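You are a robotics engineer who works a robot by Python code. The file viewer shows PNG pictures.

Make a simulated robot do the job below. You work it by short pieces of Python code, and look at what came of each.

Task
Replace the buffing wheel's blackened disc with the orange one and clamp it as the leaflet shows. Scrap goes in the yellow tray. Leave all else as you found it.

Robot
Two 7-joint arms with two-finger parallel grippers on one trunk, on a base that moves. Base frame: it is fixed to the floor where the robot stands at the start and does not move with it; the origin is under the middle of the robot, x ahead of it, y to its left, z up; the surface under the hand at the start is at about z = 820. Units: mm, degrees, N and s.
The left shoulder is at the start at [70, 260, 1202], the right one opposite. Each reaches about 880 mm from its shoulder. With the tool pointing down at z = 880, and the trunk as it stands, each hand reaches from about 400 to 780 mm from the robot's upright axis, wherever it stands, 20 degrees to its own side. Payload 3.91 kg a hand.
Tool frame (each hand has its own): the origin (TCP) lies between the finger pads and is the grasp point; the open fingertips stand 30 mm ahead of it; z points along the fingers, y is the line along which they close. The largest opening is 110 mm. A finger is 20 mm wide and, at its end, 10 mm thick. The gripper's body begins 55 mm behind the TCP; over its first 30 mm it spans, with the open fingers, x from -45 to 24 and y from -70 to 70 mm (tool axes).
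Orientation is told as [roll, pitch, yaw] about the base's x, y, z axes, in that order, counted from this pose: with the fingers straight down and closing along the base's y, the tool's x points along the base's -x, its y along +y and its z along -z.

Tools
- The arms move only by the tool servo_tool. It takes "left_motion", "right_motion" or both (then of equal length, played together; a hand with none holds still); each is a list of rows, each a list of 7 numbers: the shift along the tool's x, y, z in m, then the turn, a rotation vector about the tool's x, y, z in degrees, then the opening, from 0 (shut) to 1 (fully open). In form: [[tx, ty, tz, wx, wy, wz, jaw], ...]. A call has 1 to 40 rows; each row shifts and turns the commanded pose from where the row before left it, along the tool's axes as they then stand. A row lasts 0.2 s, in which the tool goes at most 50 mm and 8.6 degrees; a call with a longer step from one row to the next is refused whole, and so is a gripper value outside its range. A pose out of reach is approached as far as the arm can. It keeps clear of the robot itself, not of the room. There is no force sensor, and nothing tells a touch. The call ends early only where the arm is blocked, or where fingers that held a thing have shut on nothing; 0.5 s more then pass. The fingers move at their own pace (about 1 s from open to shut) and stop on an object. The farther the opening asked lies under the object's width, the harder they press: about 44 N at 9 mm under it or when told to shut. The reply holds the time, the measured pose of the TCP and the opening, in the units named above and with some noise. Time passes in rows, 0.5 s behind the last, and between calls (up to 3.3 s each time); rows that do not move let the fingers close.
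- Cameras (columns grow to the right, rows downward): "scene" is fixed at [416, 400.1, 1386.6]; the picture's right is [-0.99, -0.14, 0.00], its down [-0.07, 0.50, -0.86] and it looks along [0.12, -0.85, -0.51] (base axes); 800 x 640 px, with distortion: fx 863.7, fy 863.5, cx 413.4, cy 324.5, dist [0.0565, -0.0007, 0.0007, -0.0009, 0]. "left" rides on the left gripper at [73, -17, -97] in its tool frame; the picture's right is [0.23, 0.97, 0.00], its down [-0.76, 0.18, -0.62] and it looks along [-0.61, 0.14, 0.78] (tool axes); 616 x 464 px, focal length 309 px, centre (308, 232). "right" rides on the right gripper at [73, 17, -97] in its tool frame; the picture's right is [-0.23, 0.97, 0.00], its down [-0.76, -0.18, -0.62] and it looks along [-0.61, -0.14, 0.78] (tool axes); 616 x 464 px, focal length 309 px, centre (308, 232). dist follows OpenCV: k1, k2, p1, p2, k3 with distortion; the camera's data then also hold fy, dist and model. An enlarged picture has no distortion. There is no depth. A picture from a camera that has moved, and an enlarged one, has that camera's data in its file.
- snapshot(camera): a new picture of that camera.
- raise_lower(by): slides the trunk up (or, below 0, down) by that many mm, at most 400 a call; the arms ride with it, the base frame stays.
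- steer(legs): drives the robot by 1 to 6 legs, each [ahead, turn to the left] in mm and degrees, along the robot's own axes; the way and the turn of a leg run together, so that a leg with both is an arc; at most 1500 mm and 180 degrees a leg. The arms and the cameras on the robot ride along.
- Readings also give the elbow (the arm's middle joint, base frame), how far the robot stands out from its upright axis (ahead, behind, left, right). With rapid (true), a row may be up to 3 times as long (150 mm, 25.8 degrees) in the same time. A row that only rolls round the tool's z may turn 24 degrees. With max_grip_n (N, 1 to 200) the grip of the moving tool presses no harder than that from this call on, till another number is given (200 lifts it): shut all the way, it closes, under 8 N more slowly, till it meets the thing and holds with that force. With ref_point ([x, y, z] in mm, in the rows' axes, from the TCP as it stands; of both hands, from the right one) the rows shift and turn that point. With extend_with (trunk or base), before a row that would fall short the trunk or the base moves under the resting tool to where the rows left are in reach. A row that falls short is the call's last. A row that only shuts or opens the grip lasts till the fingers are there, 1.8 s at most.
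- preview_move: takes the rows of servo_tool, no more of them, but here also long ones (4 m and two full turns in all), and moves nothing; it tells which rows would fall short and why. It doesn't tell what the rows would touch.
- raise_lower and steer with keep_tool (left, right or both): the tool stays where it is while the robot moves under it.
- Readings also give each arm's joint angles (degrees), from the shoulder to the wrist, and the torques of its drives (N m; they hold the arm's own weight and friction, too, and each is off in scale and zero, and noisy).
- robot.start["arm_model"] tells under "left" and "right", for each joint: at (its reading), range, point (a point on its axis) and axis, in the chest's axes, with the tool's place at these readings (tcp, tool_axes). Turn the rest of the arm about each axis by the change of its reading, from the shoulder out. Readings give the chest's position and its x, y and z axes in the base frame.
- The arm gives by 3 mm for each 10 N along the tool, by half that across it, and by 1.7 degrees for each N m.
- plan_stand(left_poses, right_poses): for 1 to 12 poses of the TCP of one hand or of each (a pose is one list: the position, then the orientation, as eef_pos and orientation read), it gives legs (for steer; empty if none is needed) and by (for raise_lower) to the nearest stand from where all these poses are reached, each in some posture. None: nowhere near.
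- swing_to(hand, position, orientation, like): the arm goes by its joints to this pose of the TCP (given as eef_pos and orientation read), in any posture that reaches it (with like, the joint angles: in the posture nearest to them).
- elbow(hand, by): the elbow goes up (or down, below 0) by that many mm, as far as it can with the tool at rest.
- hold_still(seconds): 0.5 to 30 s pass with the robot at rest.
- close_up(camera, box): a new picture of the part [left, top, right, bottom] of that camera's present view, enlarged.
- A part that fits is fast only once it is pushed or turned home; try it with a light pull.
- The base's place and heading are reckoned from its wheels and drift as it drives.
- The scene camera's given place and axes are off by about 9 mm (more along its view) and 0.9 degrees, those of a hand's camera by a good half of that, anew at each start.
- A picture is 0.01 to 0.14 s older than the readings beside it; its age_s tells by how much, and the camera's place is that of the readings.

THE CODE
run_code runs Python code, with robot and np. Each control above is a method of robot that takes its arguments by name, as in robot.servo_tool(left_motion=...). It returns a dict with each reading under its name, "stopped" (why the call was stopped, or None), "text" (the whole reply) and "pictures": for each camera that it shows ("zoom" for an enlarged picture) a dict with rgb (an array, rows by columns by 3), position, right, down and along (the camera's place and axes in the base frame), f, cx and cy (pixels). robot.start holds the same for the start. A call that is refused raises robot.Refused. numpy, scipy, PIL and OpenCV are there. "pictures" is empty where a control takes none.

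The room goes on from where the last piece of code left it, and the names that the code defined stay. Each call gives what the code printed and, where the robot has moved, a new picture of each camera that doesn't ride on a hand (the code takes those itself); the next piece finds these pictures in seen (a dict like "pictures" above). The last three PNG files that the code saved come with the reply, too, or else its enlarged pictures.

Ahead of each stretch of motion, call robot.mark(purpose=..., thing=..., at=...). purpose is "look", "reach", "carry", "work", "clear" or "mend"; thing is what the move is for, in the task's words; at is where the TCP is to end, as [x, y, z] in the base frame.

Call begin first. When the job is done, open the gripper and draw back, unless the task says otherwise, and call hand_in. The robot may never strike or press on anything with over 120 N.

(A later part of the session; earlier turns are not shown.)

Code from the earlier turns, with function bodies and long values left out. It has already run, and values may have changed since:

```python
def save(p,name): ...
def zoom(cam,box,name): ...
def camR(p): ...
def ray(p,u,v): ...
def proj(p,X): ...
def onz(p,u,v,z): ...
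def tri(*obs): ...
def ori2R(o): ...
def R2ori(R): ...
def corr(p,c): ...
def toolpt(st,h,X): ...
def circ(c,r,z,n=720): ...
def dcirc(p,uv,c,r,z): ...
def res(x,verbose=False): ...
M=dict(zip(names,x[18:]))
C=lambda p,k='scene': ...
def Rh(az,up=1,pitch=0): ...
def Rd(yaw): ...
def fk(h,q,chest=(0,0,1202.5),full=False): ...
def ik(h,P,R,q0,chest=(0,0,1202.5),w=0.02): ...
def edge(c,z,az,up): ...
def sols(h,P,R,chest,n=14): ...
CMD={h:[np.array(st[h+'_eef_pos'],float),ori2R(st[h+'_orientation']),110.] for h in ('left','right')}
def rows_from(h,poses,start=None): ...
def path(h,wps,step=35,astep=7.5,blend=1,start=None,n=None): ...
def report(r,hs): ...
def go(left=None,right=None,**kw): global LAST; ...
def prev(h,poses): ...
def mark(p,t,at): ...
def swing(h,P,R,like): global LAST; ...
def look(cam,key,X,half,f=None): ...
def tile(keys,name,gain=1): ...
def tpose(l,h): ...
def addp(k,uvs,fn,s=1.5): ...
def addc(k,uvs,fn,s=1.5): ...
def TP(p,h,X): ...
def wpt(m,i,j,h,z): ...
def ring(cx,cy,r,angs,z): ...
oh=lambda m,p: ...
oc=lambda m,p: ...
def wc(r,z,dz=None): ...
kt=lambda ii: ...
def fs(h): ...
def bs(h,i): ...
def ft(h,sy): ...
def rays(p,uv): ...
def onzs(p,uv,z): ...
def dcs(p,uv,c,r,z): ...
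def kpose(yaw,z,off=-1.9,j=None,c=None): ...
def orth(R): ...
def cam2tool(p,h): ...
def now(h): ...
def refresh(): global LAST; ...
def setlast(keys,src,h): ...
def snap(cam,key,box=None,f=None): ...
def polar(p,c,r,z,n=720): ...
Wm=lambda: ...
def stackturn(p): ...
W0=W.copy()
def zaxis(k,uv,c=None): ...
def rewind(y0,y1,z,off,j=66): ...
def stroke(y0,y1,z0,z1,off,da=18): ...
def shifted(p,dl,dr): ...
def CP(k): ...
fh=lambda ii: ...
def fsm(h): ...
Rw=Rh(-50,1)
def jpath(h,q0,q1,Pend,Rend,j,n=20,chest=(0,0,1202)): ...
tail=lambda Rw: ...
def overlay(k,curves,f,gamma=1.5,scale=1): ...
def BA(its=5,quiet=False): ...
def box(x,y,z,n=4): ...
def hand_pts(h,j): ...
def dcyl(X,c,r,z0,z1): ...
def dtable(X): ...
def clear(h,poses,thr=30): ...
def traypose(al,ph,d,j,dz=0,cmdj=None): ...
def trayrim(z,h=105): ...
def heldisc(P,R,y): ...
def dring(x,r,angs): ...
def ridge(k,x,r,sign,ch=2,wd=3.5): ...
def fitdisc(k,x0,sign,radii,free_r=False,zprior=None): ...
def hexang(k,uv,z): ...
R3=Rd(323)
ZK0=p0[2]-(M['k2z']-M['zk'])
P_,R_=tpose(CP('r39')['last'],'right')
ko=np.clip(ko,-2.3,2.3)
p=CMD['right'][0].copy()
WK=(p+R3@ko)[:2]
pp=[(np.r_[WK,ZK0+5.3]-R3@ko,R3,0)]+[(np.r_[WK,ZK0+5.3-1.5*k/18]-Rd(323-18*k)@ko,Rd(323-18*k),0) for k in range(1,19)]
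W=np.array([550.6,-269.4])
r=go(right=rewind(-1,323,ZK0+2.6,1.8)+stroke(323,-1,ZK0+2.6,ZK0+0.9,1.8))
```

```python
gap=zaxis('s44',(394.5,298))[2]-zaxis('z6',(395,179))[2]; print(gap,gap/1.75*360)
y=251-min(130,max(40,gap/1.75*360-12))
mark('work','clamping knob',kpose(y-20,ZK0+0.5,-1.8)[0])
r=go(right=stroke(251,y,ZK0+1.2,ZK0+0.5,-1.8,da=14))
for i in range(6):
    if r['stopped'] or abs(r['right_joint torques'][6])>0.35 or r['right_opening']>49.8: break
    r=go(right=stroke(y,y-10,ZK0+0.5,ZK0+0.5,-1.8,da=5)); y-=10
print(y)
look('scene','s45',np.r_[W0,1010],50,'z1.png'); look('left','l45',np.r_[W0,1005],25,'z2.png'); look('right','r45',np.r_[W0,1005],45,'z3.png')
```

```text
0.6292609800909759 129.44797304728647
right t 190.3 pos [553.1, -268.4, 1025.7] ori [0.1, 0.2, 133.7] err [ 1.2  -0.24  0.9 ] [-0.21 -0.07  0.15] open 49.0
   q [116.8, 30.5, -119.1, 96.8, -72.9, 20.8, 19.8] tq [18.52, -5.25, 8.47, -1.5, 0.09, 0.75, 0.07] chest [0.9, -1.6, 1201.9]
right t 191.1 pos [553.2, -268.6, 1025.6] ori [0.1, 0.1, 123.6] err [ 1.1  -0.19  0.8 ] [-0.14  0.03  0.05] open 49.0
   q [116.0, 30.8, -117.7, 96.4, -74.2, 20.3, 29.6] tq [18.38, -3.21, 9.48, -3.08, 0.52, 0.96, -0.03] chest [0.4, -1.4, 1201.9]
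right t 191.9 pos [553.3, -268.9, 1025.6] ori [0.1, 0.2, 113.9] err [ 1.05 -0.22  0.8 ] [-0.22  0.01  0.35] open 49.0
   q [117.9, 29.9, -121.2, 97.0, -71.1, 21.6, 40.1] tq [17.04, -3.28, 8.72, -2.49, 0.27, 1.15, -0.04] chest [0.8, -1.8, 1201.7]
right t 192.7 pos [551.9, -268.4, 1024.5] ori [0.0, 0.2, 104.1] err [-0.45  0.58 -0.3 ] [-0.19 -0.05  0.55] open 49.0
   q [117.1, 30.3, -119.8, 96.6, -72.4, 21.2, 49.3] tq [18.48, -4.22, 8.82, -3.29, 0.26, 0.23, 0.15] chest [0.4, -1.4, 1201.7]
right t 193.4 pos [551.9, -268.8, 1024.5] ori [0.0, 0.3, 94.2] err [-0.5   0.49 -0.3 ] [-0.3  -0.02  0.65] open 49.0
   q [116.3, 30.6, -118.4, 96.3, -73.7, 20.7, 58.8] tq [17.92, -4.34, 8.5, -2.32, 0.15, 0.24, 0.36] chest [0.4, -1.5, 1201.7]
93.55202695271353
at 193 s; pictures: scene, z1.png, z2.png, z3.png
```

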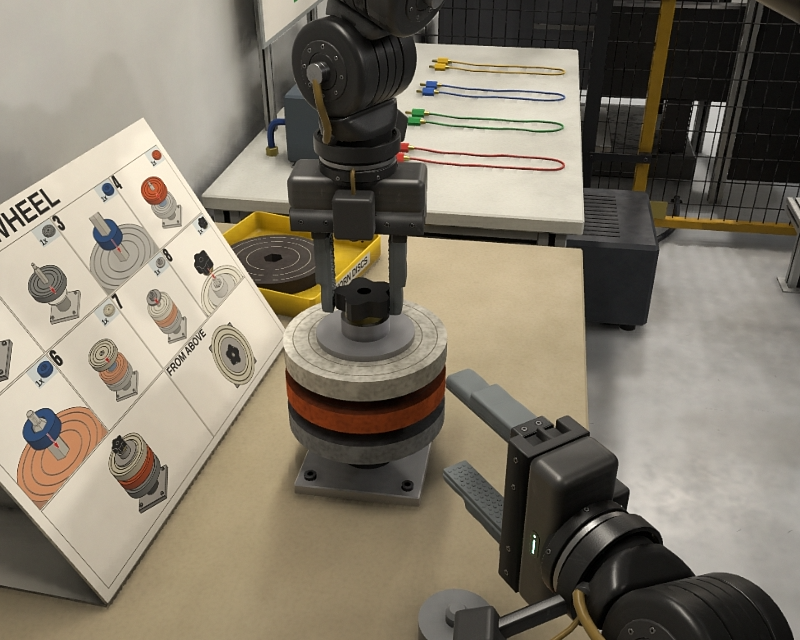

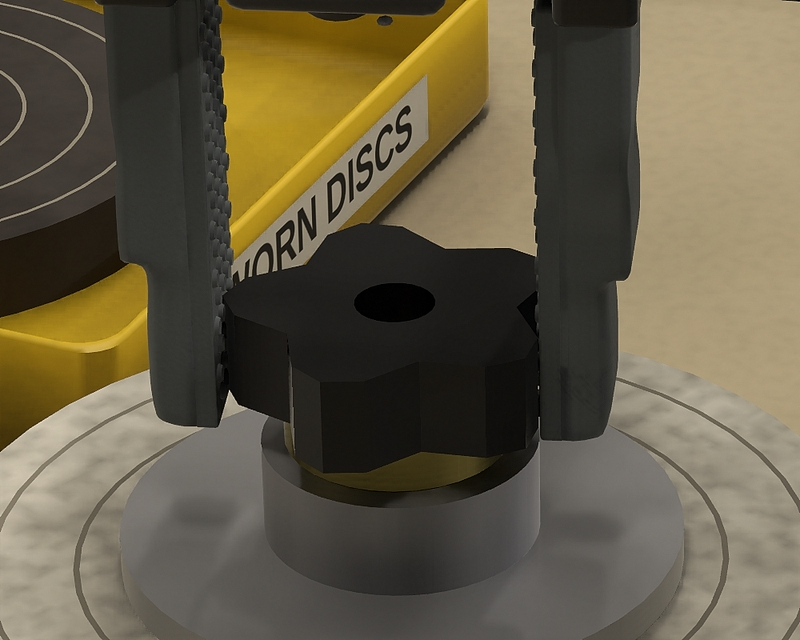

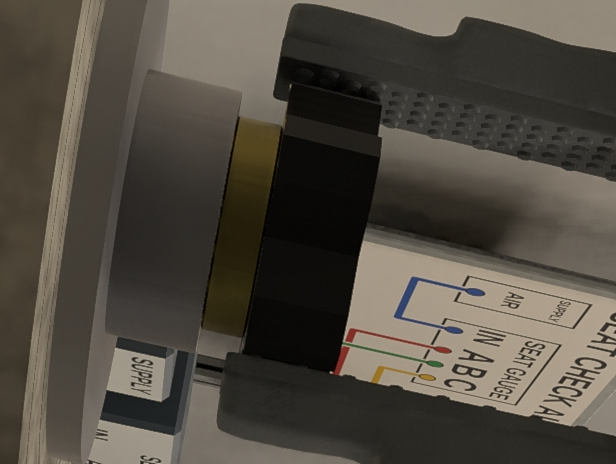

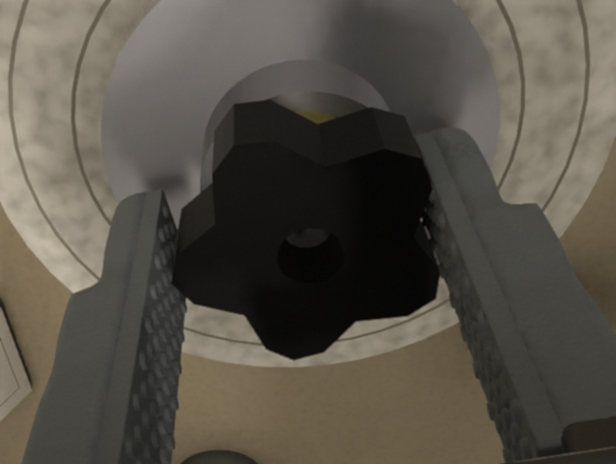

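```python
mark('work','clamping knob',kpose(y-18,ZK0+0.4,-1.8)[0])
r=go(right=stroke(y,y-18,ZK0+0.5,ZK0+0.4,-1.8,da=4.5)); y-=18
look('scene','s46',np.r_[W0,1010],50,'z1.png'); look('right','r46',np.r_[W0,1005],45,'z3.png'); look('scene','s46b',np.r_[W0,1000],62); print('stack',stackturn(CP('s46b')))
```

```text
right t 194.5 pos [552.1, -270.5, 1024.0] ori [0.1, 0.3, 77.1] err [-0.24 -0.65 -0.7 ] [-0.27  0.17  1.55] open 49.0
   q [117.1, 30.3, -120.3, 96.6, -72.0, 21.3, 76.4] tq [17.99, -2.88, 9.62, -2.63, 0.44, 0.27, 0.75] chest [0.1, -1.4, 1203.7]
stack 0.0
at 194 s; pictures: scene, z1.png, z3.png
```

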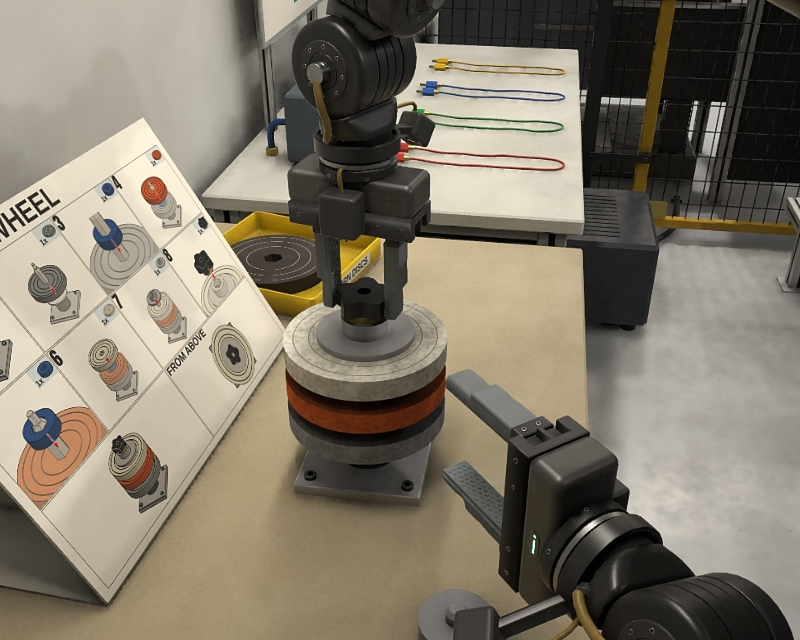

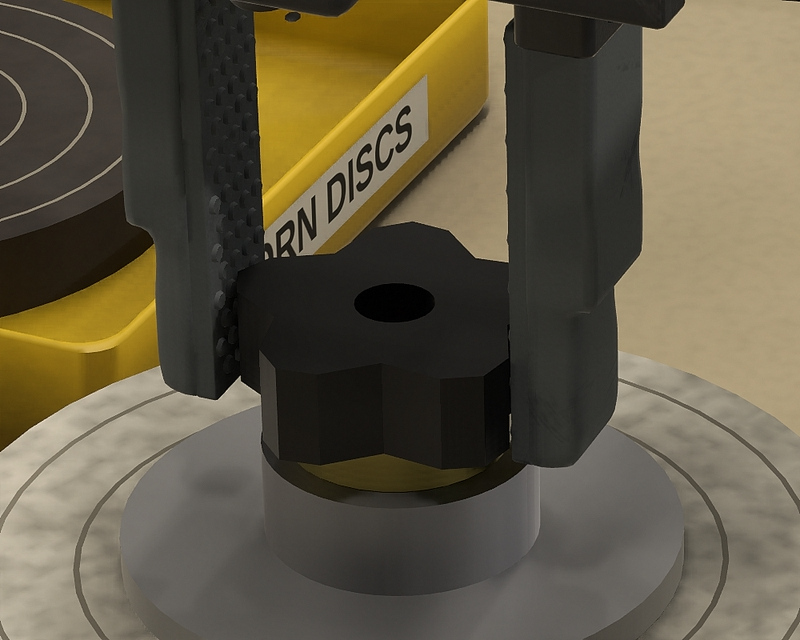

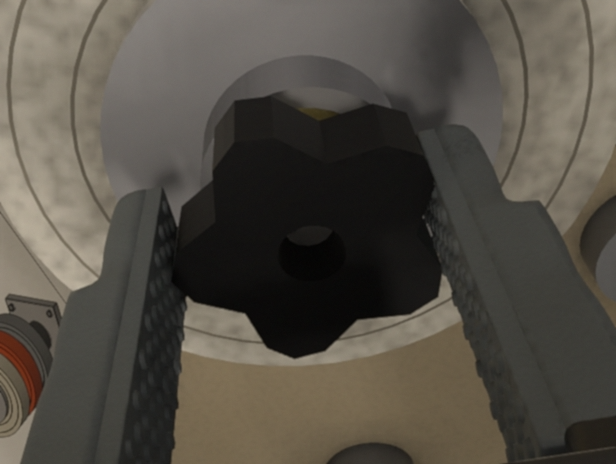

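```python
mark('work','clamping knob',kpose(y-15,ZK0+0.4,-1.8)[0])
r=go(right=stroke(y,y-15,ZK0+0.4,ZK0+0.4,-1.8,da=4)); y-=15
look('scene','s47',np.r_[W0,1010],50)
p,R,_=CMD['right']; p=p.copy()
pr_=path('right',[(p+[0,0,45],R,80,20),([490,-420,1090],Rd(y-15),110,30)],start=(p,R,76))
pl_=path('left',[([405,20,1030],Rw,110)],n=len(pr_))
r=robot.preview_move(left_motion=rows_from('left',pl_),right_motion=rows_from('right',pr_)); print(r['text'])
if 'every row' in r['text']:
    mark('clear','clamping knob',pr_[-1][0]); go(right=[(p,R,76)]); go(left=pl_,right=pr_)
    snap('scene','s48',[305,260,425,370],'z1.png'); look('left','l48',np.r_[W0,940],100,'z2.png'); snap('scene','s48b',[190,190,480,510],'z3.png')
```

```text
right t 195.6 pos [551.9, -270.9, 1023.9] ori [0.1, 0.2, 62.8] err [-0.27 -0.62 -0.8 ] [-0.13  0.18  2.25] open 49.0
   q [116.6, 30.6, -119.2, 96.5, -73.0, 21.0, 90.3] tq [17.69, -3.1, 8.85, -3.16, 0.37, 0.43, 1.2] chest [0.1, -1.6, 1203.2]
every row is in reach
right t 196.4 pos [551.9, -270.0, 1023.7] ori [0.0, 0.3, 60.8] err [-0.27  0.28 -1.  ] [-0.26  0.15  0.25] open 75.8
   q [116.4, 30.6, -118.9, 96.4, -73.2, 20.9, 92.3] tq [18.78, -2.39, 8.45, -3.56, -0.03, 0.0, 0.02] chest [0.1, -1.2, 1203.2]
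left t 198.5 pos [404.8, 19.1, 1030.6] ori [90.0, 0.4, -139.8] err [-0.2 -0.9  0.6] [ 0.26 -0.31  0.2 ] open 109.9
   q [19.7, 30.3, -56.9, 142.3, 6.8, -40.5, -61.7] tq [8.83, 1.49, 4.16, 5.77, 1.05, 0.88, -0.03] chest [0.0, -1.0, 1203.5]
right t 198.5 pos [489.6, -419.4, 1091.5] ori [0.0, 0.1, 45.8] err [-0.4  0.6  1.5] [-0.07  0.07  0.25] open 110.0
   q [134.7, 48.6, -130.9, 103.2, -79.1, 26.0, 90.9] tq [14.49, -10.28, 8.31, -3.53, -0.1, -0.11, 0.1] chest [0.0, -1.0, 1203.5]
at 199 s; pictures: scene, z1.png, z2.png, z3.png
```

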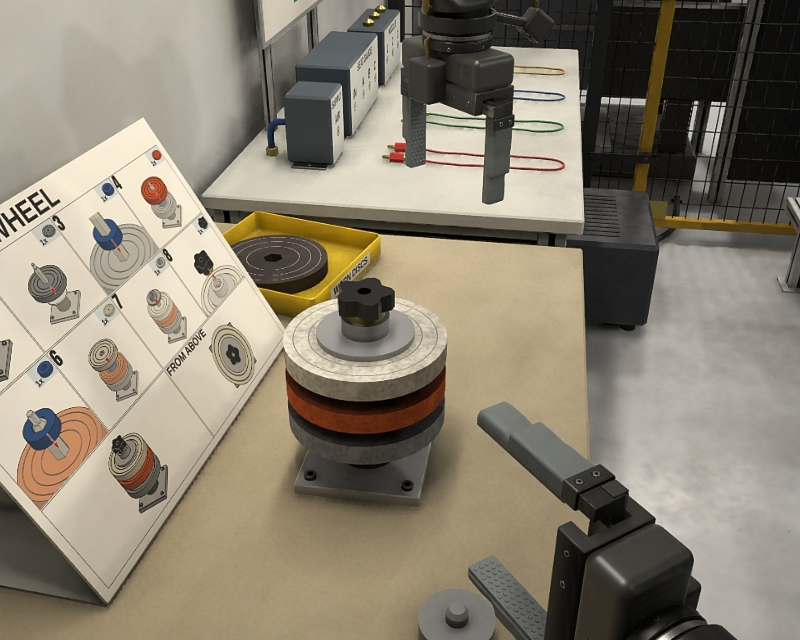

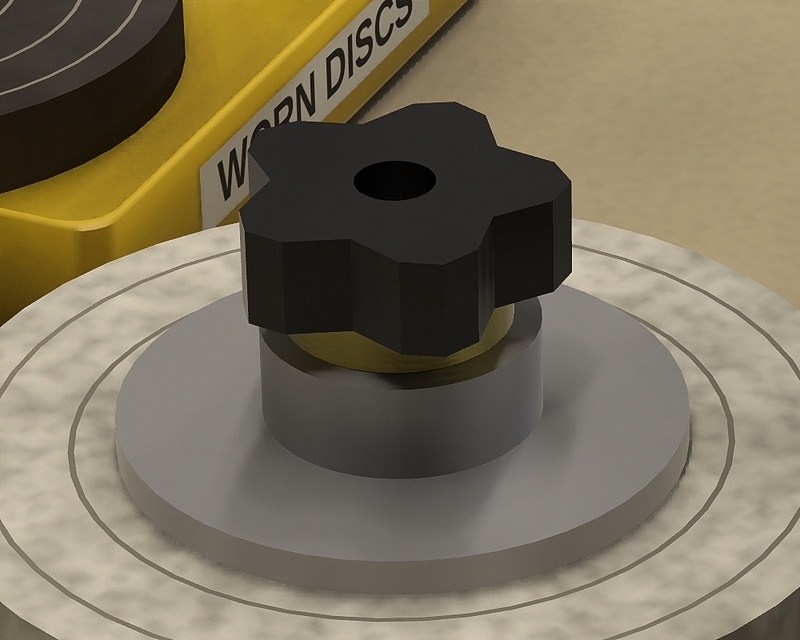

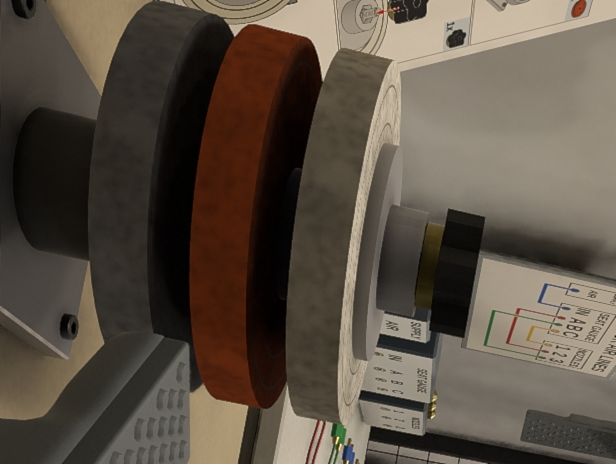

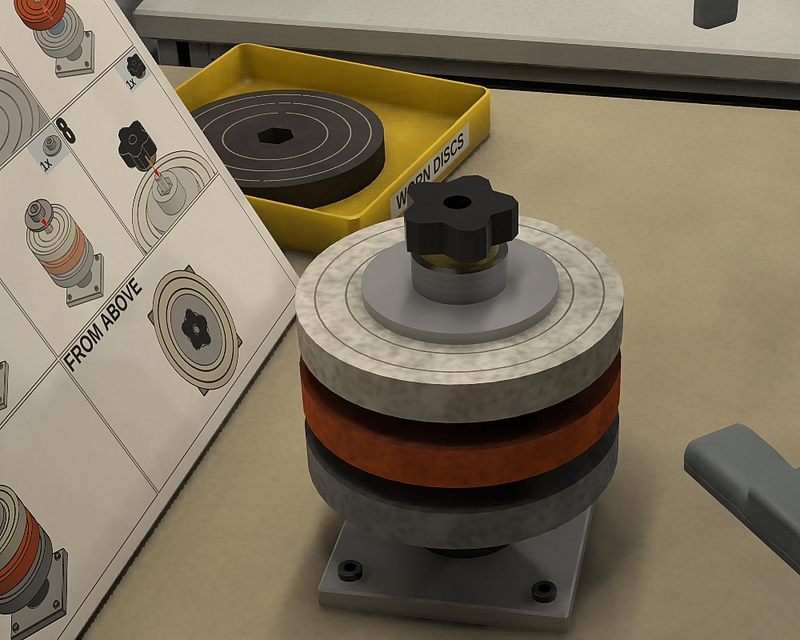

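Request:
hand_in()

```text
Handed in.
```

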